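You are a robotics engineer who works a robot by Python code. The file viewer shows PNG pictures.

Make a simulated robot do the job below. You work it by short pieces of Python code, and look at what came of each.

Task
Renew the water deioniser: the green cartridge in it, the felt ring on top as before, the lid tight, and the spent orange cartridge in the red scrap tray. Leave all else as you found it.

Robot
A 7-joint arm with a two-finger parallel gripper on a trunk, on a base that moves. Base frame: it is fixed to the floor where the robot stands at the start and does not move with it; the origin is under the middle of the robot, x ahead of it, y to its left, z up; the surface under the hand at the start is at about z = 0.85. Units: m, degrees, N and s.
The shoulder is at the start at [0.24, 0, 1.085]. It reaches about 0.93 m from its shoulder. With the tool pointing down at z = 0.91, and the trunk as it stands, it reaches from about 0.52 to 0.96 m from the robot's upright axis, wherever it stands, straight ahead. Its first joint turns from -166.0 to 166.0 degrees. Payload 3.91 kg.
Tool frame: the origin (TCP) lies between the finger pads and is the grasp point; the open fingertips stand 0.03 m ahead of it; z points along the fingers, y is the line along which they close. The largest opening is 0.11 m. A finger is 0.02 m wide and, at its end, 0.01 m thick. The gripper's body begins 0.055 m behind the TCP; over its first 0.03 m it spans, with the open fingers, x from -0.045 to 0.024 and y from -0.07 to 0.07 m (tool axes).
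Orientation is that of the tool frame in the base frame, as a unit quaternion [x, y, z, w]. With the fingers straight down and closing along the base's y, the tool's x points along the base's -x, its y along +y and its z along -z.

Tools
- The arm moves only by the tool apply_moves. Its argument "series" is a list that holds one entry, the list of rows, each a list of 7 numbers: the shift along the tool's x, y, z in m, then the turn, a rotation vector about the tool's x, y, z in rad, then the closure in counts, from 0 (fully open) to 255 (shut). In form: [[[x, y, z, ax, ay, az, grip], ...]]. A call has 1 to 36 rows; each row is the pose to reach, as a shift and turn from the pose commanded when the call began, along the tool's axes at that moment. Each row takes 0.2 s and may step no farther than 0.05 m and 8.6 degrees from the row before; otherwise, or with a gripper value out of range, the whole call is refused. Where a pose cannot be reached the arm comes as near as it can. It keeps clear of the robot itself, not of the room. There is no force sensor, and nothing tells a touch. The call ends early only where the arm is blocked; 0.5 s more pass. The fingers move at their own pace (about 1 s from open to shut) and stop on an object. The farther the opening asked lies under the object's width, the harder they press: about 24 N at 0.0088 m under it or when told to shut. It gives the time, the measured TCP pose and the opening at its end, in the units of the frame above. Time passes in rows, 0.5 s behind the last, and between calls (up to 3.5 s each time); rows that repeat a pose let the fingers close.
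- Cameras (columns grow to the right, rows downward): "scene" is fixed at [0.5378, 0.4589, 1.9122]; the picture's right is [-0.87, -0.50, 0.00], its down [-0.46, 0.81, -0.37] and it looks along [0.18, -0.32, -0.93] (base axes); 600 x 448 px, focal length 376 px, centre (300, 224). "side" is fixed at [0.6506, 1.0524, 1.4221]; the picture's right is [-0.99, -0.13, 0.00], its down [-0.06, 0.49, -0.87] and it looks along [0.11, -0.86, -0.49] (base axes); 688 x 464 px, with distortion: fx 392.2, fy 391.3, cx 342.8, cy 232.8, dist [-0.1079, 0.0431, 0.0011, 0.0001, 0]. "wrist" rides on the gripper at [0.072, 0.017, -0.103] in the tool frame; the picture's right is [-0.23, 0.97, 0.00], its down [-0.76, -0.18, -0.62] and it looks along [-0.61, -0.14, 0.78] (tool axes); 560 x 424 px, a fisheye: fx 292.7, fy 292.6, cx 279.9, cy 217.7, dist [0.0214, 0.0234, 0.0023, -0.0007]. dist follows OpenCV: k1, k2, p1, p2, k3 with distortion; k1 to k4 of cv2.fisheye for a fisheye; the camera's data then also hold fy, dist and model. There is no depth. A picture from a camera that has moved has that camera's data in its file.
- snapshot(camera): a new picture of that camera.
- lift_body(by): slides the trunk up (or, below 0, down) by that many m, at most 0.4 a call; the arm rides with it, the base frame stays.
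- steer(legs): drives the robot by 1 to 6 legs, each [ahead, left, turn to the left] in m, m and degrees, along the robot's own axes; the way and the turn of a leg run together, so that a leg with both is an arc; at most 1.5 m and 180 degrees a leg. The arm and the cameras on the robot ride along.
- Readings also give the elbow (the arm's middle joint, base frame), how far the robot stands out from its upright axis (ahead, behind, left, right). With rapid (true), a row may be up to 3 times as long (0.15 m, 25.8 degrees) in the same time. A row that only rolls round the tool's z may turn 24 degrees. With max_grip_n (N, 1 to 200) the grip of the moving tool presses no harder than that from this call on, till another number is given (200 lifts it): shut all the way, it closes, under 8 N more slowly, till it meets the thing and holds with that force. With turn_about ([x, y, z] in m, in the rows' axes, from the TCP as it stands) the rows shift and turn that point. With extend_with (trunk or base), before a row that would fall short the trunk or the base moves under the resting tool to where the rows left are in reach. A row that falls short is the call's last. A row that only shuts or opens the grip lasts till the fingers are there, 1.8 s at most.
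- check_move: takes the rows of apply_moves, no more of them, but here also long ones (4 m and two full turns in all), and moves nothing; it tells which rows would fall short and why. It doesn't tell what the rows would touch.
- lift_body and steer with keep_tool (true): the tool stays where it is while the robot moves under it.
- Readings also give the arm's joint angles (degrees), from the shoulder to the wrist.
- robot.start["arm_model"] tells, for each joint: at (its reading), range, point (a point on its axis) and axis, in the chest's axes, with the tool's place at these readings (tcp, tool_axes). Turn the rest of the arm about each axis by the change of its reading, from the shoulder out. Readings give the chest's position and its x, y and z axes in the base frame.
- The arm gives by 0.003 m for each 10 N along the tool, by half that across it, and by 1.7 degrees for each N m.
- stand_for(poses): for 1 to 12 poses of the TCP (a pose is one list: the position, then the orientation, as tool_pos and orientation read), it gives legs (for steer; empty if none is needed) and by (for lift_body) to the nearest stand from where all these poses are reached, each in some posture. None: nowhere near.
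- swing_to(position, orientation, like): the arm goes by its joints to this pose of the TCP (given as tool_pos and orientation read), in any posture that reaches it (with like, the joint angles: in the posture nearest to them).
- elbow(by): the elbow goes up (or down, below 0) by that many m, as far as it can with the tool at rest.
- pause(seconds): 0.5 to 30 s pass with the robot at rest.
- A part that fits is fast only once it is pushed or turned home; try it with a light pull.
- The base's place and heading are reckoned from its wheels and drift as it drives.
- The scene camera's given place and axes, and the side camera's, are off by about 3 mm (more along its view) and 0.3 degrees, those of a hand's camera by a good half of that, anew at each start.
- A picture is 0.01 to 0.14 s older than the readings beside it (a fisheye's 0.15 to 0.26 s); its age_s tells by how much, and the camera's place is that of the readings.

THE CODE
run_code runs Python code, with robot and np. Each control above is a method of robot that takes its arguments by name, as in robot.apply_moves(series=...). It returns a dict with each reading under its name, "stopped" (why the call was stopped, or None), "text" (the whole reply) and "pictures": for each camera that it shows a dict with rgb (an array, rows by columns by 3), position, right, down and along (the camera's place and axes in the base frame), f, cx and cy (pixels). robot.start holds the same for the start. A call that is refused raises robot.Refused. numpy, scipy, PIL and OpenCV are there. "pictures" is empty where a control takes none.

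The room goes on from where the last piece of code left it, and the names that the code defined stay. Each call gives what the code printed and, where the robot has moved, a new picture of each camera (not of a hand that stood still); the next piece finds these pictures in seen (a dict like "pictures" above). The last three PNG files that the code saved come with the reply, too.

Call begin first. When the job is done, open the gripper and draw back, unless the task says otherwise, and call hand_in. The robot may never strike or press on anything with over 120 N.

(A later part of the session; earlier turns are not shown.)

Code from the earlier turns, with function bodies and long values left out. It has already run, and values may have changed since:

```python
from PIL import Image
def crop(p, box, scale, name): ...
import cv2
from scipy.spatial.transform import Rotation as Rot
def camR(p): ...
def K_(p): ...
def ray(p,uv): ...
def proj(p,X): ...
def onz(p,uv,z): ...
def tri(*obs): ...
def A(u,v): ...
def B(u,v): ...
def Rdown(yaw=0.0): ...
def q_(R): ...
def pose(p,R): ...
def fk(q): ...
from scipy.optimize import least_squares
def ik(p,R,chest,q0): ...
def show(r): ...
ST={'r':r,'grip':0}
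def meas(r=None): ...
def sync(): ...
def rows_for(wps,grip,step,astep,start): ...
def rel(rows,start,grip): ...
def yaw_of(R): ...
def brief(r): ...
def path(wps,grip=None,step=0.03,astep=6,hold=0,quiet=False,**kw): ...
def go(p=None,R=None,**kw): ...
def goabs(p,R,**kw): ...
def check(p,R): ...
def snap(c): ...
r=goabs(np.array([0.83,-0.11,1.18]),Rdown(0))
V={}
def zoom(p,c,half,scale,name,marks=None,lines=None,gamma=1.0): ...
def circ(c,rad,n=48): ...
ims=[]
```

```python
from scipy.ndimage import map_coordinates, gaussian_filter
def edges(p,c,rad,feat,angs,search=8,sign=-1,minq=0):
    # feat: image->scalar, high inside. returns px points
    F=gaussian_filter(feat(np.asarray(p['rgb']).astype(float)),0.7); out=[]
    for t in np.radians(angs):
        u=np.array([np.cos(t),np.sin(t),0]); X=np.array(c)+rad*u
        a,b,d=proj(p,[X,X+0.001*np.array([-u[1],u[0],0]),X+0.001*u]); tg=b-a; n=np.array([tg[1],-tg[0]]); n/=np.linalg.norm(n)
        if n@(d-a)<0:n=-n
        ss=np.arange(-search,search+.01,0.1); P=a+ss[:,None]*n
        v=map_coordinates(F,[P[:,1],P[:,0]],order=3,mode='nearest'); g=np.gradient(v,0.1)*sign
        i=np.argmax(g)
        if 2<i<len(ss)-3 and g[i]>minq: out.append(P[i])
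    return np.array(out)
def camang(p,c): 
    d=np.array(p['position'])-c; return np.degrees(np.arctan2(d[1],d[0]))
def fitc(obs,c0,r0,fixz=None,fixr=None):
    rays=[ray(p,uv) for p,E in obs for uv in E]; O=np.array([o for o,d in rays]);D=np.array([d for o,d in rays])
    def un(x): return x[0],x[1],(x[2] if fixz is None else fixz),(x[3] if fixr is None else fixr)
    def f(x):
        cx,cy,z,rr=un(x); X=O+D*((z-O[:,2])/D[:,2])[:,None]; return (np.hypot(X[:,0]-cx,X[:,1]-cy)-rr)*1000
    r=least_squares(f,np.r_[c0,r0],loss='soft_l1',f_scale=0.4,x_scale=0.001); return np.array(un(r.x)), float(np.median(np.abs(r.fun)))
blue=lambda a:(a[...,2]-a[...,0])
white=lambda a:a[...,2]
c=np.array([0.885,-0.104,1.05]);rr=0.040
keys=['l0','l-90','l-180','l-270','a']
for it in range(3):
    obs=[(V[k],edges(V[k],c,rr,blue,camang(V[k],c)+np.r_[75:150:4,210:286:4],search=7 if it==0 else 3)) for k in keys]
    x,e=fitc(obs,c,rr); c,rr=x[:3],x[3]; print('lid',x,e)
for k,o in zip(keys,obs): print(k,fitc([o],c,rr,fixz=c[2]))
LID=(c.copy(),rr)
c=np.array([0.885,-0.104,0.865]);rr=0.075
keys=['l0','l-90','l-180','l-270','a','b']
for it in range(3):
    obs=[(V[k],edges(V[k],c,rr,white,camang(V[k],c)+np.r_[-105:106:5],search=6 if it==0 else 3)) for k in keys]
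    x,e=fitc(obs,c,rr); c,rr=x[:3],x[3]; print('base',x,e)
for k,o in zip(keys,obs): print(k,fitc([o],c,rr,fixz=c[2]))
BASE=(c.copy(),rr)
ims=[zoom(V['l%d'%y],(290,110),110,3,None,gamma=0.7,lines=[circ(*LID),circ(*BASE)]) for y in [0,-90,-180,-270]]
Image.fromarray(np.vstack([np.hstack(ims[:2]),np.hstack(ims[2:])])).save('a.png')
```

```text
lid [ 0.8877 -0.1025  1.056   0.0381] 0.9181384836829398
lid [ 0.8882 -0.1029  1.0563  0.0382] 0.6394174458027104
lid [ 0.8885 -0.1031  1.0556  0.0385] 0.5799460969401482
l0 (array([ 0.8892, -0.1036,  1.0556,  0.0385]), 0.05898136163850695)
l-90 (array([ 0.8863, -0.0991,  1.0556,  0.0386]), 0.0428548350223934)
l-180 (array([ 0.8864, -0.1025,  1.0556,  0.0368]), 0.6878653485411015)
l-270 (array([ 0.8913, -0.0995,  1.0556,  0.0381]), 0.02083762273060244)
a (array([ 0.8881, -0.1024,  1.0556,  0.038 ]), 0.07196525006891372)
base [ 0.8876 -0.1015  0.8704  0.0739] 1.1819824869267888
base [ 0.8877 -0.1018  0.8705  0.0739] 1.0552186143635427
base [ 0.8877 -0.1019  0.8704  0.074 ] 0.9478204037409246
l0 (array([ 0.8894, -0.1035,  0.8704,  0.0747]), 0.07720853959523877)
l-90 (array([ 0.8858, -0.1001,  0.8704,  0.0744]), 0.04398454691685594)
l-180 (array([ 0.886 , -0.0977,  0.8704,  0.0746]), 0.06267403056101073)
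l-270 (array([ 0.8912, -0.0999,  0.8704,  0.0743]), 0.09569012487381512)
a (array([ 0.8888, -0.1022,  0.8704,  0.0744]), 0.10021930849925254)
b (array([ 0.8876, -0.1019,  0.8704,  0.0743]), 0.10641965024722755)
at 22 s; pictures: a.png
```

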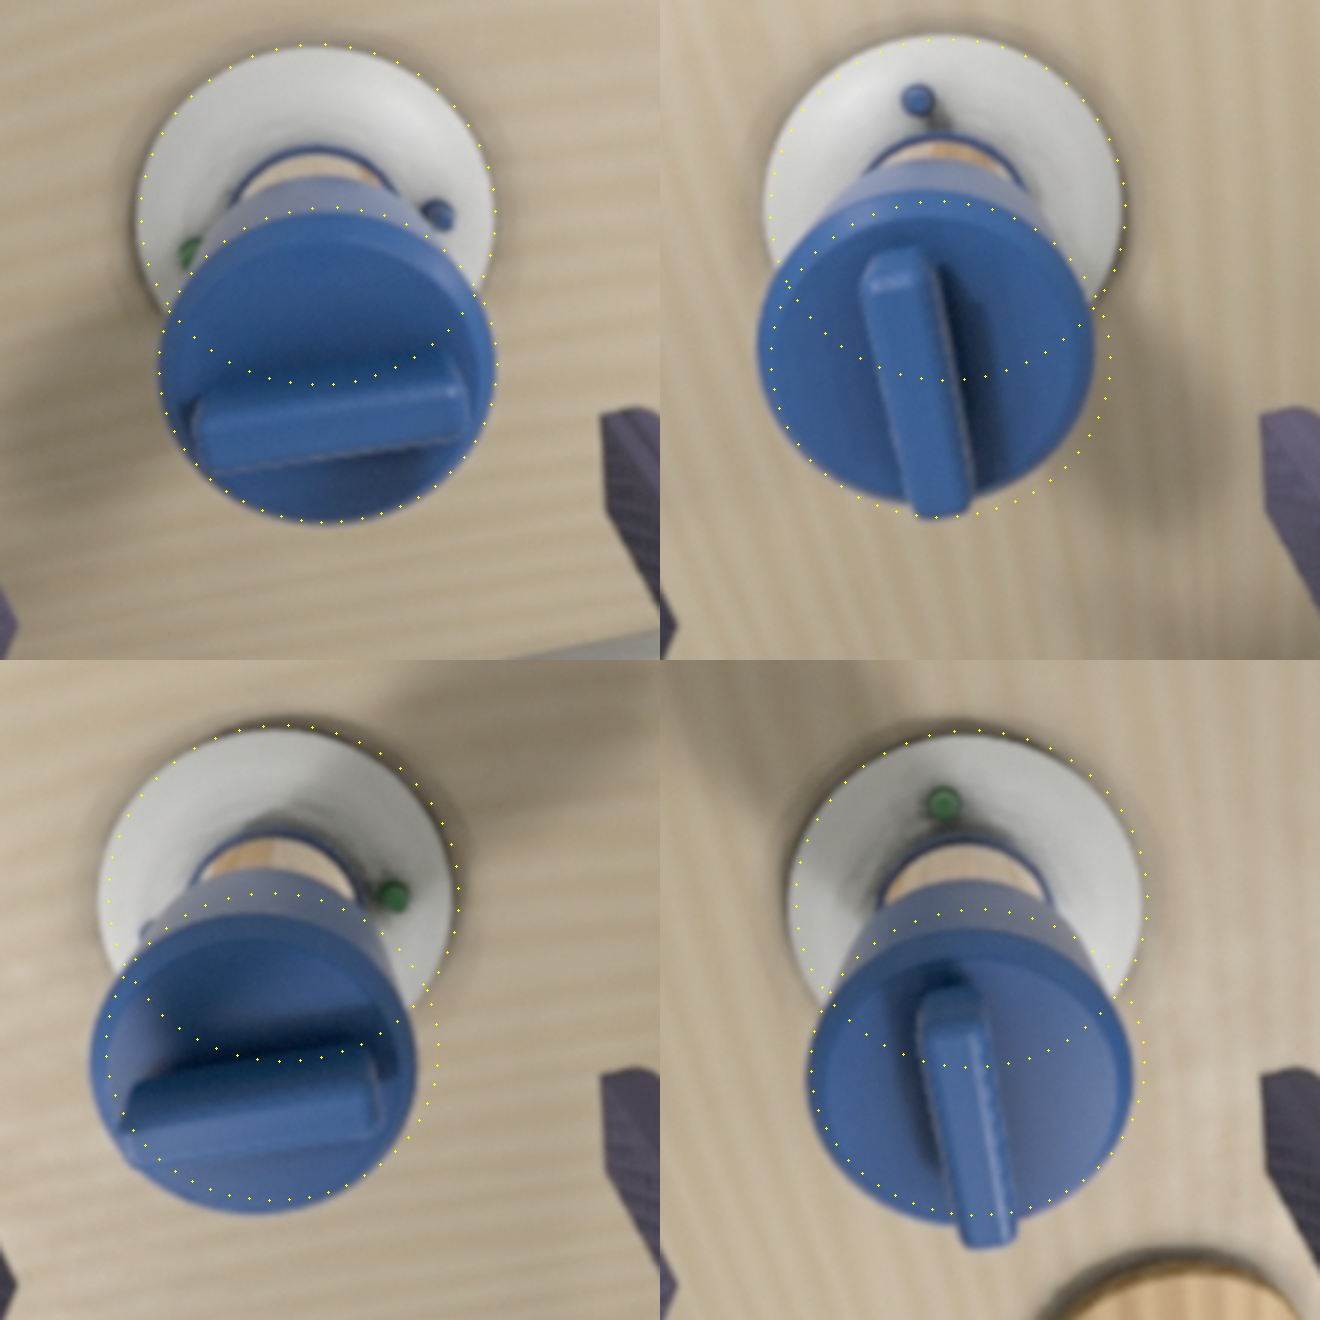

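```python
def corr(p,x):
    R=camR(p); q=dict(p); q['position']=np.array(p['position'])+R.T@x[:3]
    R2=Rot.from_rotvec(x[3:6]).as_matrix()@R; q['right'],q['down'],q['along']=R2; return q
def refine(p,c,rr,feat,angs,s0=7):
    c=np.array(c,float)
    for it in range(3):
        E=edges(p,c,rr,feat,camang(p,c)+angs,search=s0 if it==0 else 3); x,e=fitc([(p,E)],c,rr,fixz=c[2]); c,rr=x[:3],x[3]
    return E,x,e
OB=[]
for k in ['l0','l-90','l-180','l-270','a']:
    E,x,e=refine(V[k],(0.888,-0.100,1.055),0.038,blue,np.r_[75:150:4,210:286:4]); print(k,x,e); OB.append((0,k,E))
for k in ['l0','l-90','l-180','l-270','a','b']:
    E,x,e=refine(V[k],(0.888,-0.100,0.87),0.0745,white,np.r_[-105:106:5]); OB.append((1,k,E))
def camrays(p,E):
    R=camR(p); return np.array([R@ray(p,uv)[1] for uv in E])
OBr=[(j,k,camrays(V[k],E)) for j,k,E in OB]
ks=['l0','l-90','l-180','l-270','a','b']
def f(x):
    res=[]
    for j,k,Dc in OBr:
        i=ks.index(k); q=corr(V[k],x[:6]); O=q['position']+x[12+3*i:15+3*i]; D=Dc@np.array([q['right'],q['down'],q['along']])
        z,rr=x[8+2*j],x[9+2*j]; X=O+D*((z-O[2])/D[:,2])[:,None]
        res.append((np.hypot(X[:,0]-x[6],X[:,1]-x[7])-rr)/0.0004)
    res+= [x[:3]/0.002,x[3:6]/np.radians(0.2),x[12:]/0.0005]
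    return np.concatenate(res)
x0=np.r_[np.zeros(6),0.888,-0.1,1.055,0.038,0.87,0.0745,np.zeros(18)]
rs=least_squares(f,x0,loss='soft_l1',x_scale=0.001); print(rs.x[:6],rs.x[6:12],rs.x[12:].reshape(-1,3),np.median(abs(rs.fun)))
CC=rs.x[:6].copy(); AX=rs.x[6:8].copy()
def wsnap(): 
    p=corr(snap('wrist'),CC); p['tool']=meas(); p['cmd']=ST['cmd']; return p
W={k:corr(V[k],CC) for k in V}
for k in ['l0','l-90','l-180','l-270']: print(k, V[k]['tool'][1].T@(W[k]['position']-V[k]['tool'][0]), V[k]['tool'][1].T@(V[k]['position']-V[k]['tool'][0]))
def box(c,lx,ly,yaw,n=12):
    R=Rot.from_euler('z',yaw,degrees=True).as_matrix(); t=np.linspace(-1,1,n)
    P=np.vstack([np.c_[t*lx/2,np.full(n,s_*ly/2),np.zeros(n)] for s_ in(-1,1)]+[np.c_[np.full(n,s_*lx/2),t*ly/2,np.zeros(n)] for s_ in(-1,1)])
    return P@R.T+c
ims=[zoom(W['l%d'%y],(290,110),110,3,None,gamma=0.7,lines=[circ(np.r_[AX,rs.x[8]],rs.x[9]),circ(np.r_[AX,rs.x[10]],rs.x[11]),box(np.r_[AX,1.08],0.012,0.056,-4)]) for y in [0,-90,-180,-270]]
Image.fromarray(np.vstack([np.hstack(ims[:2]),np.hstack(ims[2:])])).save('a.png')
```

```text
l0 [ 0.8895 -0.1036  1.055   0.0386] 0.06364340275040112
l-90 [ 0.8859 -0.0996  1.055   0.0383] 0.07044574733974449
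l-180 [ 0.885  -0.0974  1.055   0.0386] 0.07605252767242318
l-270 [ 0.8913 -0.0993  1.055   0.0382] 0.06393005243226016
a [ 0.8885 -0.1025  1.055   0.0381] 0.07389409215648526
[ 0.0025 -0.0017 -0.0011  0.0016  0.0012 -0.0015] [ 0.8882 -0.1     1.0538  0.0385  0.869   0.0747] [[-0.0003  0.0009 -0.0012]
 [-0.     -0.0005  0.0008]
 [ 0.0017  0.0002 -0.0016]
 [-0.0004  0.0002  0.    ]
 [-0.0003 -0.0001  0.0008]
 [ 0.0005 -0.0004  0.0001]] 0.25645474501624976
l0 [ 0.0741  0.0197 -0.1051] [ 0.0727  0.0168 -0.1053]
l-90 [ 0.073   0.0191 -0.1053] [ 0.0716  0.0162 -0.1055]
l-180 [ 0.0728  0.0186 -0.1045] [ 0.0714  0.0157 -0.1047]
l-270 [ 0.0741  0.0199 -0.1038] [ 0.0727  0.0169 -0.1041]
at 22 s; pictures: a.png
```

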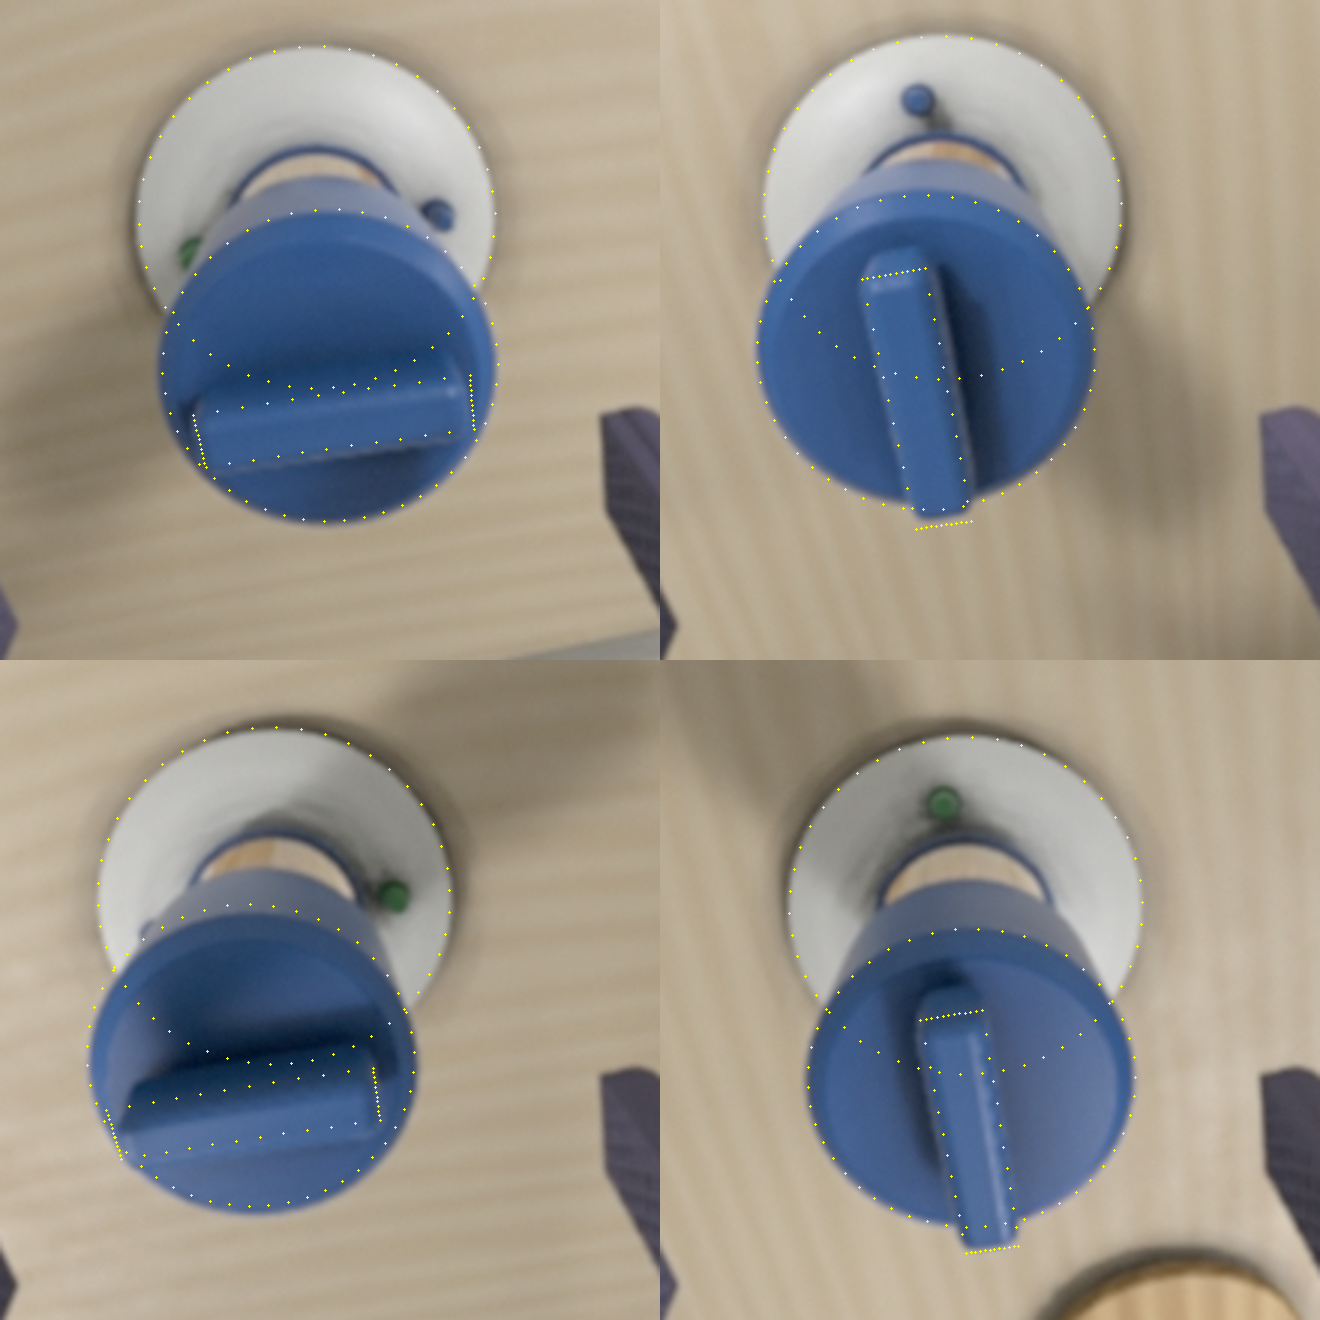

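```python
ERR=[]
def mv(p=None,R=None,log=True,**kw):
    r=go(p,R,quiet=True,**kw)
    pm,Rm=meas(); pc,Rc=ST['cmd']; e=np.r_[pm-pc,Rot.from_matrix(Rm@Rc.T).as_rotvec()]
    if log and not r['stopped']: ERR.append(e)
    print('t',r['t'],'p',pm,'yaw %.1f'%yaw_of(Rm),'err mm',(e[:3]*1000).round(1),'deg',np.degrees(e[3:]).round(2),'w',r['width'],'q',r['joint angles'],('STOP:'+str(r['stopped'])) if r['stopped'] else '')
    return r
def rebias():
    e=np.mean(ERR,0); print('bias',e[:3]*1000,np.degrees(e[3:]),len(ERR)); pc,Rc=ST['cmd']
    ST['cmd']=(pc+e[:3],Rot.from_rotvec(e[3:]).as_matrix()@Rc); ERR.clear()
def P(z,xy=None): return np.r_[AX if xy is None else xy,z]
for z in [1.135,1.125,1.115,1.105,1.095]:
    mv(P(z),Rdown(-274),hold=1)
rebias()
for z in [1.08,1.06,1.04]:
    mv(P(z),Rdown(-274),step=0.01,hold=1)
```

```text
t 23.0 p [ 0.8889 -0.0983  1.1347] yaw 86.2 err mm [ 0.7  1.7 -0.3] deg [0.09 0.24 0.19] w 0.1099 q [79.1, 112.5, -79.8, 104.2, -65.5, 93.8, 121.8] 
t 23.8 p [ 0.8879 -0.0988  1.1237] yaw 86.2 err mm [-0.3  1.2 -1.3] deg [0.09 0.24 0.19] w 0.1099 q [79.2, 112.0, -80.6, 104.9, -66.2, 92.9, 122.0] 
t 24.4 p [ 0.8869 -0.0978  1.1148] yaw 86.2 err mm [-1.3  2.2 -0.2] deg [0.09 0.24 0.19] w 0.1099 q [79.2, 111.4, -81.4, 105.8, -67.0, 92.0, 122.4] 
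t 24.9 p [ 0.8882 -0.0983  1.1035] yaw 86.2 err mm [-0.   1.7 -1.5] deg [0.09 0.24 0.19] w 0.1099 q [79.2, 110.7, -82.3, 106.5, -67.8, 91.2, 122.7] 
t 25.4 p [ 0.8884 -0.1013  1.0939] yaw 86.2 err mm [ 0.2 -1.3 -1.1] deg [0.09 0.24 0.19] w 0.1099 q [79.2, 110.1, -83.2, 107.0, -68.7, 90.3, 122.8] 
bias [-0.1817  1.0842 -0.88  ] [0.0895 0.2402 0.1898] 5
t 26.1 p [ 0.8894 -0.101   1.0791] yaw 85.5 err mm [ 1.2 -1.  -0.9] deg [ 0.31 -0.34 -0.46] w 0.1099 q [79.5, 109.1, -84.5, 107.9, -70.0, 88.7, 123.4] 
t 26.9 p [ 0.8889 -0.0996  1.0598] yaw 85.7 err mm [ 0.7  0.4 -0.2] deg [ 0.31 -0.34 -0.3 ] w 0.1099 q [79.5, 108.0, -86.4, 109.0, -71.8, 87.1, 124.0] 
t 27.7 p [ 0.8876 -0.0992  1.0412] yaw 85.7 err mm [-0.6  0.8  1.2] deg [ 0.39 -0.42 -0.3 ] w 0.1099 q [79.3, 106.7, -88.3, 109.8, -73.6, 85.4, 124.5]
at 28 s; pictures: scene, wrist, side
```

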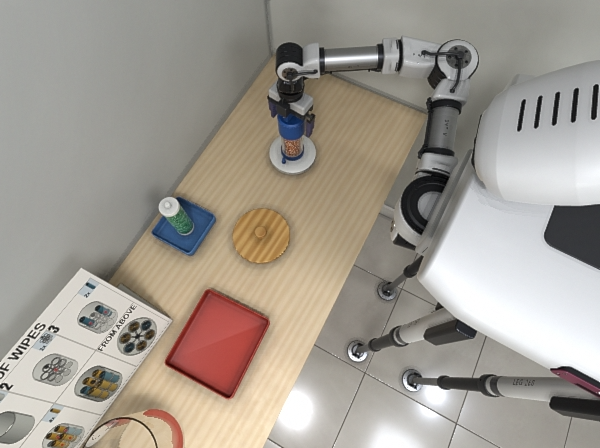

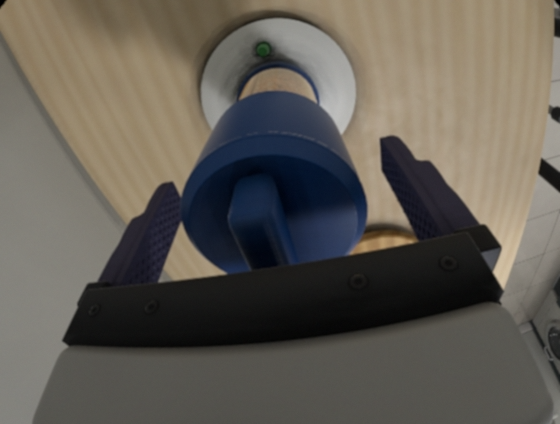

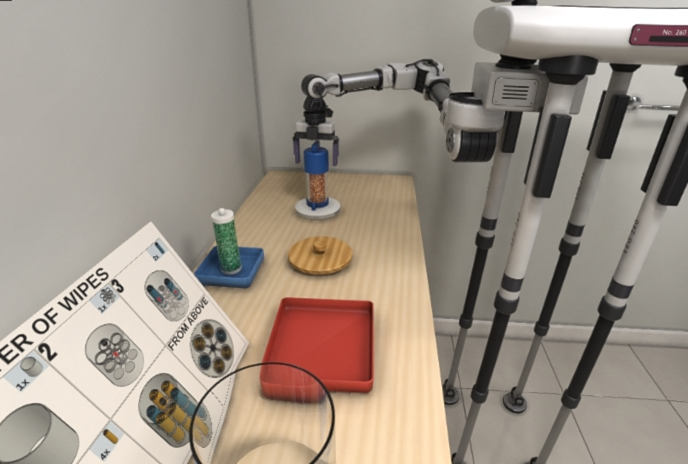

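```python
W['pre']=wsnap()
r=mv(grip=255,log=False)
W['g0']=wsnap()
r=mv(P(1.04),Rdown(-254),astep=2.5,log=False,hold=1)
W['g1']=wsnap()
def ports(p,base=None):
    a=np.asarray(p['rgb']).astype(float); g=(a[...,1]-np.maximum(a[...,0],a[...,2]))>12
    n,lab,st,ce=cv2.connectedComponentsWithStats(g.astype(np.uint8)); out=[]
    for i in range(1,n):
        if st[i,4]>25:
            X=onz(p,ce[i],0.89); d=X[:2]-AX
            if np.linalg.norm(d)<0.09: out.append((X.round(4),round(float(np.degrees(np.arctan2(d[1],d[0]))),1)))
    return out
for k in ['pre','g0','g1']: print(k,ports(W[k]))
Image.fromarray(np.hstack([zoom(W[k],(280,140),140,2,None,gamma=0.7,lines=[circ(P(0.869),0.0747)]) for k in ['g0','g1']])).save('a.png')
```

```text
t 29.1 p [ 0.8877 -0.0989  1.0408] yaw 85.5 err mm [-0.5  1.1  0.8] deg [ 0.31 -0.34 -0.46] w 0.0776 q [79.3, 106.7, -88.4, 109.9, -73.6, 85.3, 124.5] 
t 31.0 p [ 0.8877 -0.0989  1.041 ] yaw 105.4 err mm [-0.5  1.1  1. ] deg [ 0.44 -0.18 -0.63] w 0.0776 q [79.1, 104.1, -87.0, 109.9, -75.4, 87.5, 105.3] 
pre [(array([ 0.886 , -0.1497,  0.89  ]), -92.6)]
g0 [(array([ 0.8861, -0.1497,  0.89  ]), -92.5)]
g1 [(array([ 0.8869, -0.1519,  0.89  ]), -91.5)]
at 31 s; pictures: scene, wrist, side, a.png
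```

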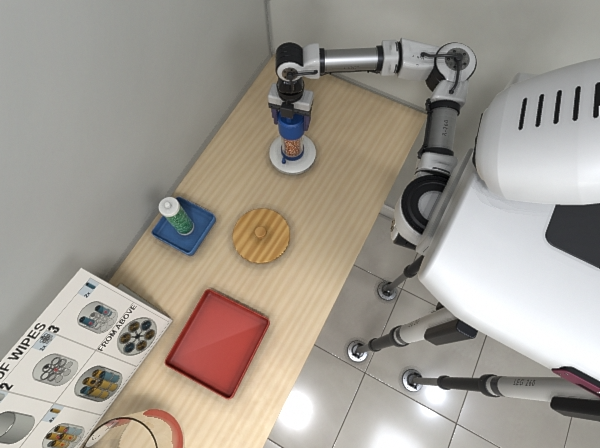

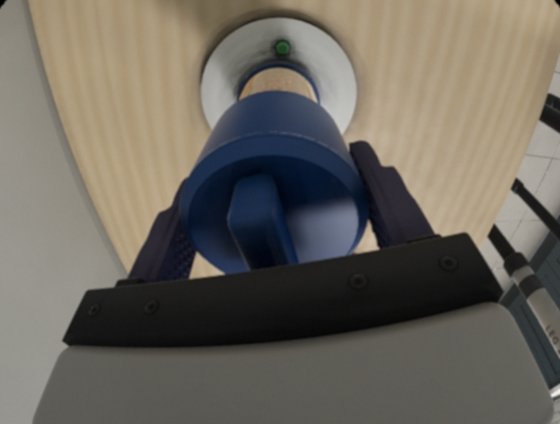

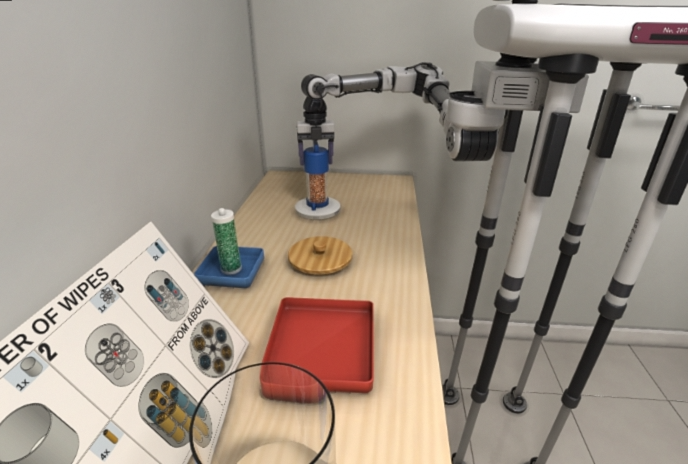

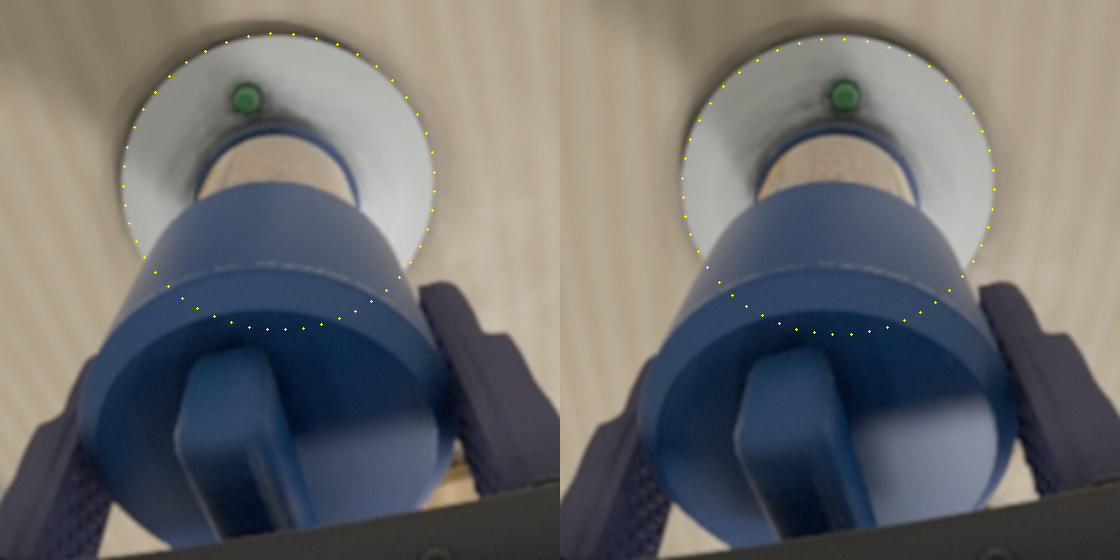

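```python
def basefit(p,z=0.869):
    E,x,e=refine(p,P(z),0.0747,white,np.r_[-95:96:5],s0=5); return x,e
for y in [-224,-194,-164,-134,-104]:
    z=1.04+0.004*(y+274)/360
    r=mv(P(z),Rdown(y),astep=5,log=False,hold=1)
    w=wsnap(); W['u%d'%y]=w; print('   cam z',w['position'][2].round(4),ports(w),basefit(w))
    if r['stopped']: break
```

```text
t 32.6 p [ 0.8875 -0.099   1.0412] yaw 135.4 err mm [-0.7  1.   0.6] deg [ 0.47 -0.07 -0.56] w 0.0776 q [78.9, 102.1, -85.6, 109.7, -76.8, 89.7, 75.7] 
   cam z 1.1442 [(array([ 0.8876, -0.151 ,  0.89  ]), -90.7)] (array([ 0.8885, -0.1007,  0.869 ,  0.0744]), 0.08631564709830897)
t 34.1 p [ 0.8875 -0.0991  1.0415] yaw 165.7 err mm [-0.7  0.9  0.6] deg [ 0.36  0.07 -0.25] w 0.0776 q [78.6, 99.8, -83.7, 109.6, -78.3, 92.5, 45.9] 
   cam z 1.1446 [(array([ 0.8874, -0.1509,  0.89  ]), -91.0)] (array([ 0.8876, -0.1007,  0.869 ,  0.0745]), 0.08572943751790352)
t 35.6 p [ 0.8875 -0.0992  1.0417] yaw -164.3 err mm [-0.7  0.8  0.5] deg [ 0.36 -0.07 -0.26] w 0.0776 q [78.5, 98.1, -82.5, 109.6, -79.5, 94.1, 16.3] 
   cam z 1.1456 [(array([ 0.8888, -0.1506,  0.89  ]), -89.4)] (array([ 0.8894, -0.1003,  0.869 ,  0.0746]), 0.01853526329076427)
t 37.2 p [ 0.8884 -0.1003  1.0421] yaw -134.4 err mm [ 0.2 -0.3  0.5] deg [ 0.36  0.03 -0.35] w 0.0776 q [78.2, 96.6, -81.4, 109.5, -80.5, 95.7, -13.4] 
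   cam z 1.1463 [] (array([ 0.8895, -0.1004,  0.869 ,  0.0747]), 0.07352351484449238)
t 38.7 p [ 0.8885 -0.1003  1.0423] yaw -104.1 err mm [ 0.3 -0.3  0.4] deg [ 0.27  0.21 -0.13] w 0.0776 q [77.8, 95.4, -80.6, 109.4, -81.3, 97.1, -43.3] 
   cam z 1.1458 [] (array([ 0.8887, -0.1002,  0.869 ,  0.0745]), 0.08078119503972248)
at 39 s; pictures: scene, wrist, side
```

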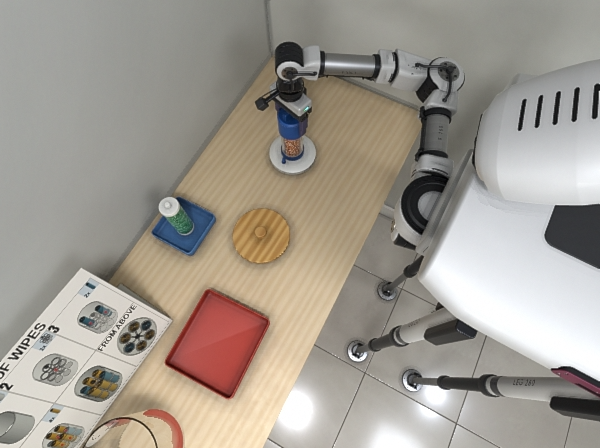

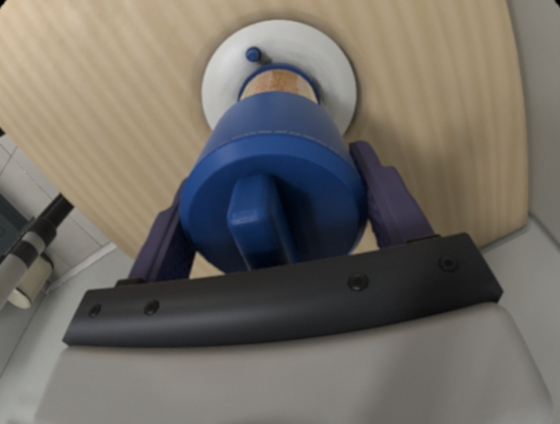

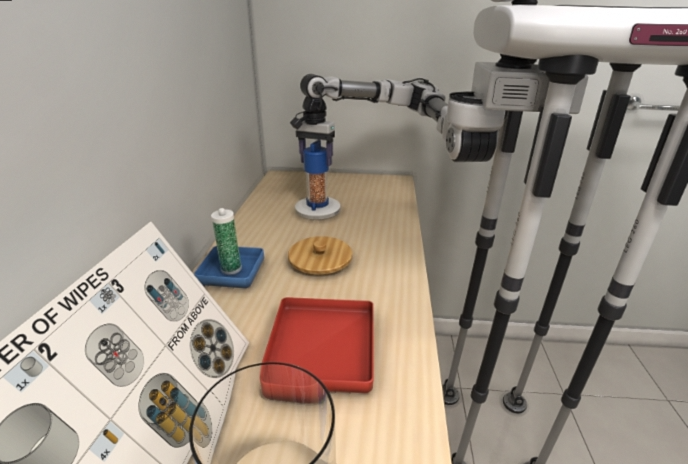

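```python
for y in [-74,-44,-4]:
    z=1.04+0.004*(y+274)/360
    r=mv(P(z),Rdown(y),astep=5,log=False,hold=1)
    w=wsnap(); W['u%d'%y]=w; print('   cam z',w['position'][2].round(4),ports(w),basefit(w))
    if r['stopped']: break
r=mv(P(1.046),Rdown(-4),step=0.001,log=False,hold=1)
w=wsnap(); W['pull1']=w; print('   cam z',w['position'][2].round(4),ports(w),basefit(w))
```

```text
t 40.8 p [ 0.8886 -0.1003  1.0426] yaw -74.5 err mm [ 0.4 -0.3  0.4] deg [ 0.12  0.34 -0.47] w 0.0776 q [77.5, 94.3, -79.0, 109.2, -82.0, 99.1, -72.9] 
   cam z 1.1462 [] (array([ 0.8892, -0.0998,  0.869 ,  0.0745]), 0.02306912558672214)
t 42.4 p [ 0.8895 -0.1012  1.0425] yaw -44.4 err mm [ 1.3 -1.2 -0.1] deg [-0.13  0.3  -0.41] w 0.0776 q [77.6, 95.5, -80.2, 109.3, -81.4, 97.7, -103.0] 
   cam z 1.1468 [] (array([ 0.8884, -0.1001,  0.869 ,  0.0746]), 0.08964399292507585)
t 44.3 p [ 0.8895 -0.1011  1.0428] yaw -4.1 err mm [ 1.3 -1.1 -0.2] deg [-0.34  0.13 -0.13] w 0.0776 q [77.4, 93.8, -79.0, 109.5, -82.8, 99.3, -142.9] 
   cam z 1.1454 [] (array([ 0.8871, -0.1007,  0.869 ,  0.0742]), 0.011658979196860209)
t 45.1 p [ 0.8895 -0.101   1.0429] yaw -4.1 err mm [ 1.3 -1.  -3.1] deg [-0.34  0.24 -0.13] w 0.0776 q [77.4, 93.9, -78.9, 109.6, -82.7, 99.4, -142.8] 
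   cam z 1.1455 [] (array([ 0.887 , -0.1006,  0.869 ,  0.0742]), 0.08397338951662836)
at 45 s; pictures: scene, wrist, side
```

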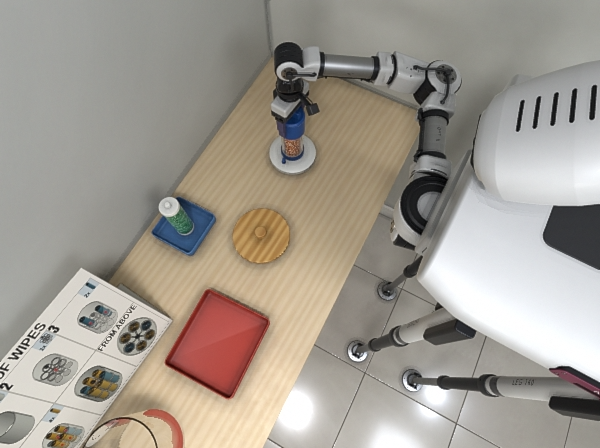

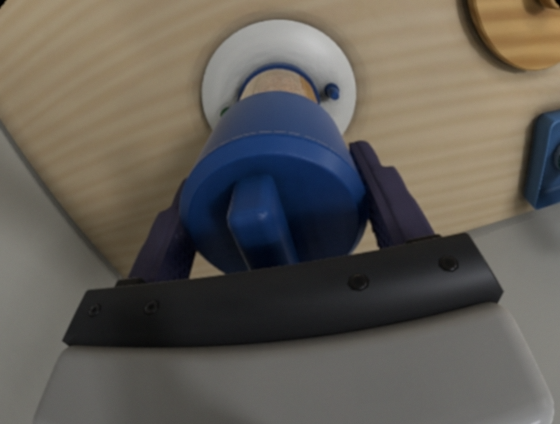

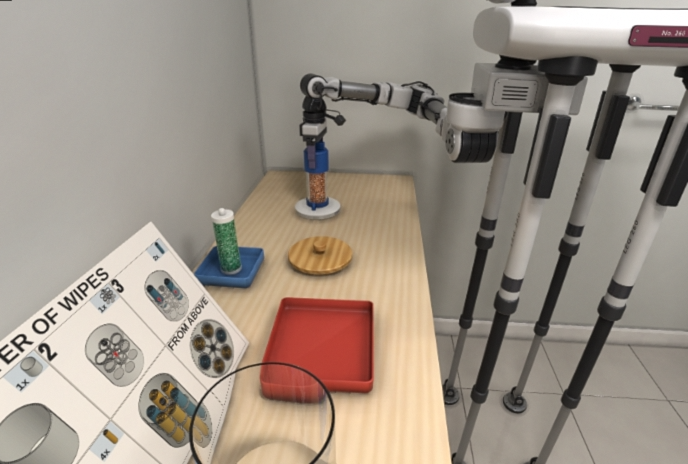

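```python
mv(P(1.043),Rdown(-4),log=False,hold=1)
mv(grip=0,log=False)
mv(P(1.043),Rdown(-139),astep=8,log=False)
mv(P(1.043),Rdown(-274),astep=8,log=False,hold=1)
mv(grip=255,log=False); W['g2']=wsnap()
z0=ST['r']['tool_pos'][2]
for y in [-254,-234,-214,-194,-174,-154]:
    z=1.043+0.002+0.003*(y+274)/360
    r=mv(P(z),Rdown(y),astep=5,log=False,hold=1)
    print('    total',270+y+274,'rise over thread mm',round((r['tool_pos'][2]-z0-0.003*(y+274)/360)*1000,1))
    if r['stopped']: break
```

```text
t 45.6 p [ 0.8895 -0.101   1.0429] yaw -4.2 err mm [ 1.3 -1.  -0.1] deg [-0.34  0.13 -0.24] w 0.0776 q [77.4, 93.9, -79.0, 109.6, -82.8, 99.3, -142.9] 
t 46.4 p [ 0.8869 -0.1005  1.0427] yaw -4.2 err mm [-1.3 -0.5 -0.3] deg [ 0.34 -0.01 -0.24] w 0.1094 q [77.7, 93.6, -78.7, 109.7, -82.5, 99.2, -143.0] 
t 50.2 p [ 0.8874 -0.1006  1.0428] yaw -139.5 err mm [-0.8 -0.6 -0.2] deg [ 0.23 -0.28 -0.5 ] w 0.1094 q [79.0, 102.1, -84.6, 109.7, -76.8, 90.7, -9.2] 
t 53.9 p [ 0.887  -0.1004  1.0426] yaw 85.7 err mm [-1.2 -0.4 -0.4] deg [ 0.39 -0.42 -0.3 ] w 0.1094 q [79.6, 108.7, -88.8, 109.8, -71.8, 84.3, 123.9] 
t 55.3 p [ 0.8877 -0.1011  1.0431] yaw 85.7 err mm [-0.5 -1.1  0.1] deg [ 0.39 -0.42 -0.3 ] w 0.0776 q [79.5, 108.8, -88.8, 109.6, -71.8, 84.3, 123.7] 
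t 56.5 p [ 0.8877 -0.1011  1.0432] yaw 105.3 err mm [-0.5 -1.1 -2. ] deg [ 0.53 -0.25 -0.73] w 0.0776 q [79.4, 107.0, -87.5, 109.6, -72.9, 86.1, 104.5] 
    total 290 rise over thread mm -0.1
t 57.6 p [ 0.8877 -0.1011  1.0434] yaw 125.7 err mm [-0.5 -1.1 -1.9] deg [ 0.51 -0.   -0.26] w 0.0776 q [79.2, 104.2, -85.8, 109.5, -74.9, 88.7, 84.9] 
    total 310 rise over thread mm -0.0
t 58.7 p [ 0.8877 -0.1011  1.0436] yaw 145.4 err mm [-0.5 -1.1 -1.9] deg [ 0.58 -0.06 -0.55] w 0.0776 q [79.0, 102.8, -84.8, 109.5, -75.9, 90.3, 65.6] 
    total 330 rise over thread mm 0.0
t 59.8 p [ 0.8893 -0.1012  1.0444] yaw 165.7 err mm [ 1.1 -1.2 -1.3] deg [ 0.36  0.07 -0.25] w 0.0776 q [78.8, 101.3, -83.8, 109.5, -77.0, 91.8, 45.6] 
    total 350 rise over thread mm 0.6
t 60.9 p [ 0.8893 -0.1012  1.0446] yaw -174.3 err mm [ 1.1 -1.2 -1.2] deg [ 0.34  0.13 -0.27] w 0.0778 q [78.6, 100.0, -82.9, 109.3, -77.8, 93.1, 25.9] 
    total 370 rise over thread mm 0.7
t 62.0 p [ 0.8893 -0.1012  1.0448] yaw -154.1 err mm [ 1.1 -1.2 -1.2] deg [ 0.36 -0.03 -0.12] w 0.0777 q [78.5, 98.8, -82.0, 109.4, -78.7, 94.3, 6.1] 
    total 390 rise over thread mm 0.7
at 62 s; pictures: scene, wrist, side
```

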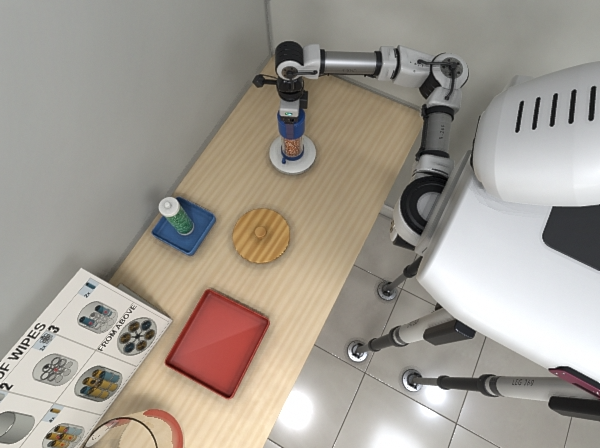

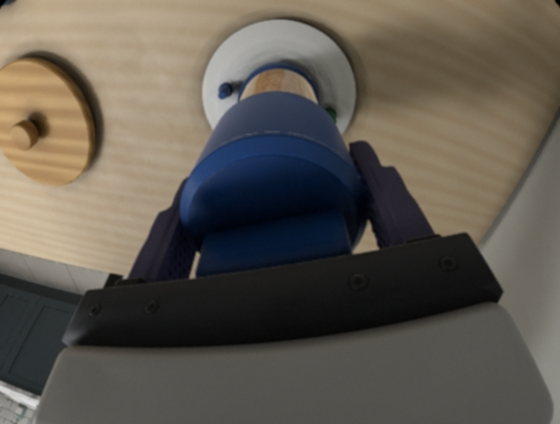

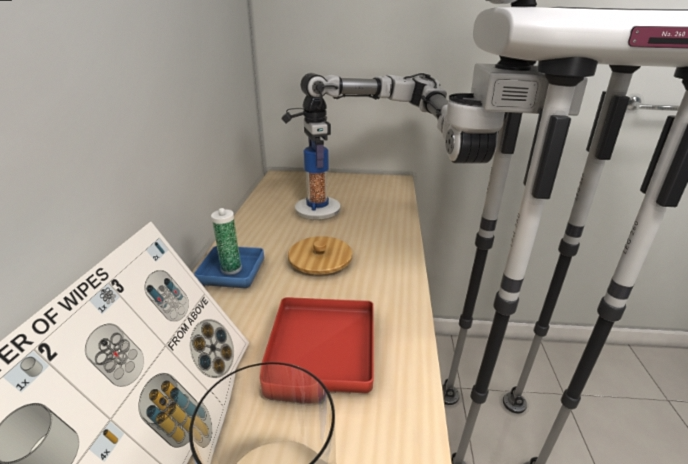

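```python
r=mv(P(1.048),Rdown(-154),step=0.001,log=False,hold=1)
w=wsnap(); print('   cam z',w['position'][2].round(4),basefit(w))
```

```text
t 62.6 p [ 0.8893 -0.1012  1.0448] yaw -154.1 err mm [ 1.1 -1.2 -3.2] deg [ 0.36 -0.03 -0.12] w 0.0776 q [78.6, 98.8, -81.9, 109.5, -78.7, 94.3, 6.1] 
   cam z 1.1471 (array([ 0.8891, -0.1002,  0.869 ,  0.0742]), 0.0849749670216865)
at 63 s; pictures: scene, wrist, side
```

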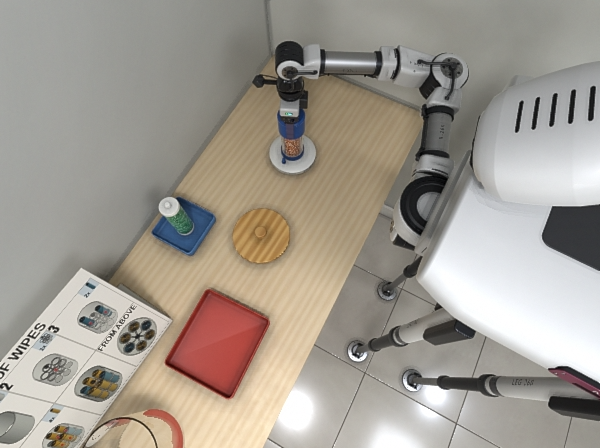

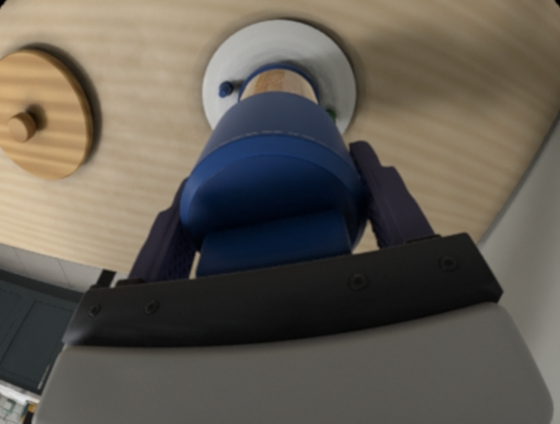

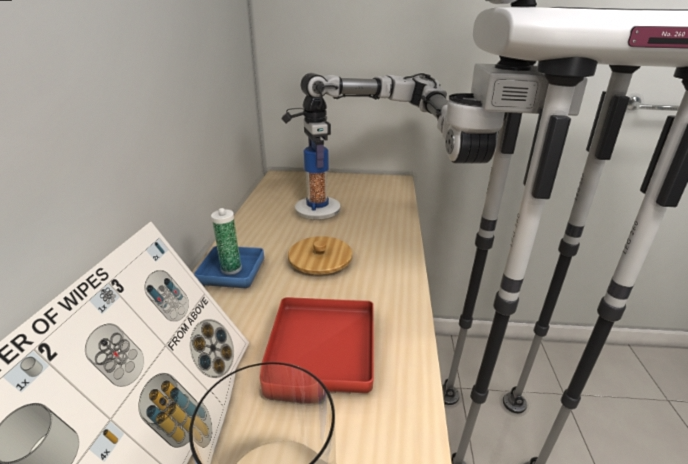

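```python
def wsnap(settle=True):
    if settle: ST['r']=robot.pause(seconds=0.5)
    p=corr(snap('wrist'),CC); p['tool']=meas(); p['cmd']=ST['cmd']; return p
for y in [-134,-114,-94,-74,-54,-34,-14,-4]:
    z=1.043+0.004+0.003*(y+274)/360
    r=mv(P(z),Rdown(y),astep=5,log=False,hold=2)
    rise=(r['tool_pos'][2]-z0-0.003*(y+274)/360)*1000
    print('    total',270+y+274,'rise over thread mm',round(rise,1))
    if r['stopped'] or rise>2.3: break
```

```text
t 63.9 p [ 0.8882 -0.0994  1.0435] yaw -134.1 err mm [-0.   0.6 -4.7] deg [ 0.32  0.13 -0.1 ] w 0.0776 q [78.3, 97.7, -81.1, 109.4, -79.5, 95.6, -13.8] 
    total 410 rise over thread mm -0.8
t 65.2 p [ 0.8882 -0.0994  1.0437] yaw -114.4 err mm [-0.   0.6 -4.6] deg [ 0.41 -0.   -0.4 ] w 0.0776 q [78.1, 96.7, -79.7, 109.2, -79.9, 97.3, -33.2] 
    total 430 rise over thread mm -0.7
t 66.5 p [ 0.8881 -0.0994  1.0439] yaw -94.2 err mm [-0.1  0.6 -4.6] deg [ 0.33  0.15 -0.21] w 0.0776 q [77.8, 95.8, -78.9, 109.2, -80.5, 98.4, -53.3] 
    total 450 rise over thread mm -0.7
t 67.8 p [ 0.8882 -0.0994  1.044 ] yaw -74.2 err mm [-0.   0.6 -4.7] deg [ 0.21  0.27 -0.15] w 0.0776 q [78.0, 97.8, -80.1, 108.9, -79.0, 96.9, -73.6] 
    total 470 rise over thread mm -0.8
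t 69.1 p [ 0.8877 -0.1     1.0449] yaw -54.3 err mm [-0.5 -0.  -3.9] deg [ 0.16  0.31 -0.26] w 0.0776 q [77.7, 96.6, -79.2, 108.9, -79.9, 98.1, -93.3] 
    total 490 rise over thread mm -0.0
t 70.4 p [ 0.8877 -0.1     1.0451] yaw -34.2 err mm [-0.5 -0.  -3.9] deg [-0.09  0.51 -0.19] w 0.0776 q [77.5, 95.6, -78.5, 108.9, -80.7, 99.3, -113.0] 
    total 510 rise over thread mm 0.0
t 71.7 p [ 0.8877 -0.1     1.0452] yaw -14.5 err mm [-0.5 -0.  -4. ] deg [-0.07  0.36 -0.48] w 0.0776 q [77.9, 97.5, -80.0, 109.1, -79.6, 97.2, -133.1] 
    total 530 rise over thread mm -0.1
t 72.6 p [ 0.8877 -0.1     1.0453] yaw -4.4 err mm [-0.5 -0.  -4. ] deg [-0.34  0.13 -0.36] w 0.0776 q [77.8, 96.9, -79.5, 109.1, -80.1, 97.8, -143.1] 
    total 540 rise over thread mm -0.1
at 73 s; pictures: scene, wrist, side
```

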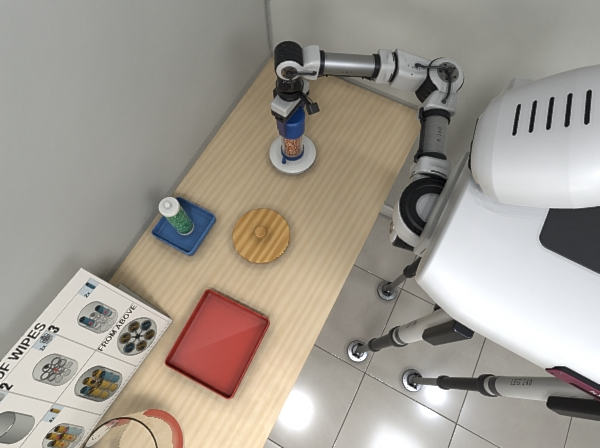

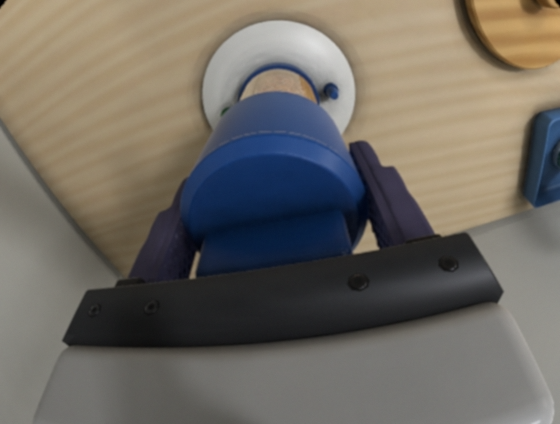

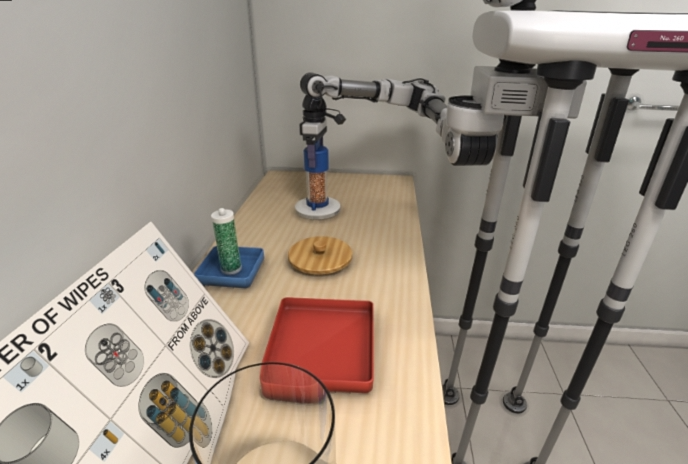

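```python
print(ST['r']['text'])
mv(P(1.0452),Rdown(-4),log=False,hold=1)
mv(grip=0,log=False)
mv(P(1.0452),Rdown(-139),astep=8,log=False)
mv(P(1.0452),Rdown(-274),astep=8,log=False,hold=2)
mv(grip=255,log=False); W['g3']=wsnap()
z0=1.0452
for y in range(-254,0,20):
    z=z0+0.0035+0.003*(y+274)/360
    r=mv(P(z),Rdown(y),astep=5,log=False,hold=2)
    rise=(r['tool_pos'][2]-z0-0.003*(y+274)/360)*1000
    print('    total',540+y+274,'rise over thread mm',round(rise,1))
    if r['stopped'] or rise>2.0: break
```

```text
t: 72.6
tool_pos: [0.8877, -0.1, 1.0453]
orientation: [0.038, 0.999, -0.003, -0.001]
width: 0.0776
joint angles: [77.8, 96.9, -79.5, 109.1, -80.1, 97.8, -143.1]
elbow: [0.5702, -0.2638, 1.1991]
joints allow a turn about the tool's z of: [200.0, -30.0]
trunk travel left (down, up): [-0.664, 0.018]
robot x, y, heading: [0.2207, 0.084, -0.2]
stands out: [0.719, 0.34, 0.34, 0.409]
chest position: [0.3615, 0.08, 1.1479]
chest axes: [[1.0, -0.0015, -0.0007], [0.0015, 1.0, 0.0001], [0.0007, -0.0001, 1.0]]
t 73.1 p [ 0.8877 -0.1     1.0453] yaw -4.4 err mm [-0.5 -0.   0.1] deg [-0.34  0.13 -0.36] w 0.0776 q [77.7, 96.8, -79.6, 109.0, -80.1, 97.8, -143.2] 
t 74.1 p [ 0.8875 -0.1001  1.0452] yaw -4.4 err mm [-0.7 -0.1  0. ] deg [ 0.1  -0.35 -0.36] w 0.1096 q [78.0, 96.6, -79.5, 109.3, -80.2, 97.5, -143.2] 
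t 78.0 p [ 0.8881 -0.1009  1.0461] yaw -139.3 err mm [-0.1 -0.9  0.9] deg [ 0.38 -0.35 -0.29] w 0.1096 q [79.5, 106.8, -86.5, 109.4, -72.8, 87.2, -10.7] 
t 82.0 p [ 0.8879 -0.101   1.0464] yaw 85.8 err mm [-0.3 -1.   1.2] deg [ 0.23 -0.25 -0.21] w 0.1096 q [79.6, 108.2, -87.6, 109.4, -71.9, 85.7, 123.9] 
t 83.4 p [ 0.8886 -0.101   1.0465] yaw 85.8 err mm [ 0.4 -1.   1.3] deg [ 0.23 -0.25 -0.21] w 0.0775 q [79.5, 108.3, -87.6, 109.4, -71.9, 85.7, 123.9] 
t 85.2 p [ 0.8884 -0.1014  1.0452] yaw 105.5 err mm [ 0.2 -1.4 -3.7] deg [ 0.44 -0.18 -0.47] w 0.0775 q [79.4, 106.5, -86.3, 109.3, -73.0, 87.5, 104.5] 
    total 560 rise over thread mm -0.2
t 86.5 p [ 0.8885 -0.1014  1.0453] yaw 125.8 err mm [ 0.3 -1.4 -3.7] deg [ 0.36 -0.05 -0.16] w 0.0775 q [79.2, 104.4, -84.6, 109.1, -74.3, 89.9, 84.7] 
    total 580 rise over thread mm -0.2
t 87.9 p [ 0.8885 -0.1013  1.0455] yaw 145.8 err mm [ 0.3 -1.3 -3.7] deg [ 0.36  0.01 -0.19] w 0.0775 q [78.9, 102.9, -83.6, 109.1, -75.5, 91.5, 65.2] 
    total 600 rise over thread mm -0.2
t 89.1 p [ 0.8886 -0.1013  1.0457] yaw 165.6 err mm [ 0.4 -1.3 -3.7] deg [ 0.36  0.07 -0.36] w 0.0775 q [78.7, 101.4, -82.6, 108.9, -76.5, 93.0, 45.7] 
    total 620 rise over thread mm -0.2
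t 90.4 p [ 0.8889 -0.1008  1.0469] yaw -174.3 err mm [ 0.7 -0.8 -2.6] deg [ 0.23 -0.1  -0.27] w 0.0775 q [78.5, 100.0, -81.6, 109.0, -77.5, 94.4, 26.0] 
    total 640 rise over thread mm 0.9
t 91.7 p [ 0.8888 -0.1008  1.047 ] yaw -154.1 err mm [ 0.6 -0.8 -2.7] deg [ 0.31  0.19 -0.12] w 0.0775 q [78.3, 98.8, -80.7, 109.0, -78.3, 95.7, 6.2] 
    total 660 rise over thread mm 0.8
t 93.0 p [ 0.8888 -0.1007  1.0472] yaw -134.4 err mm [ 0.6 -0.7 -2.7] deg [ 0.32  0.13 -0.35] w 0.0775 q [78.1, 97.6, -79.8, 109.0, -79.1, 96.9, -13.5] 
    total 680 rise over thread mm 0.8
t 94.3 p [ 0.8887 -0.1007  1.0474] yaw -114.2 err mm [ 0.5 -0.7 -2.6] deg [ 0.35  0.09 -0.18] w 0.0775 q [77.9, 96.5, -79.0, 109.0, -79.9, 98.1, -33.5] 
    total 700 rise over thread mm 0.9
t 95.6 p [ 0.8882 -0.1005  1.0465] yaw -94.1 err mm [-0.  -0.5 -3.7] deg [ 0.33  0.15 -0.13] w 0.0775 q [78.1, 97.4, -79.9, 109.1, -79.3, 96.9, -53.5] 
    total 720 rise over thread mm -0.2
t 96.9 p [ 0.8882 -0.1005  1.0466] yaw -74.2 err mm [-0.  -0.5 -3.8] deg [ 0.21  0.27 -0.22] w 0.0775 q [77.8, 96.3, -79.2, 109.0, -80.1, 98.2, -73.2] 
    total 740 rise over thread mm -0.3
t 98.2 p [ 0.8881 -0.1006  1.0468] yaw -54.5 err mm [-0.1 -0.6 -3.7] deg [ 0.16  0.31 -0.51] w 0.0775 q [77.5, 95.3, -78.4, 109.0, -80.8, 99.3, -92.9] 
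    total 760 rise over thread mm -0.2
t 99.5 p [ 0.8881 -0.1006  1.047 ] yaw -34.2 err mm [-0.1 -0.6 -3.7] deg [-0.04  0.25 -0.19] w 0.0775 q [77.8, 97.2, -79.6, 108.9, -79.5, 97.7, -113.4] 
    total 780 rise over thread mm -0.2
t 100.8 p [ 0.8884 -0.1013  1.0473] yaw -14.4 err mm [ 0.2 -1.3 -3.6] deg [-0.07  0.36 -0.36] w 0.0775 q [77.6, 96.1, -78.7, 109.0, -80.4, 98.9, -133.1] 
    total 800 rise over thread mm -0.1
at 101 s; pictures: scene, wrist, side
```

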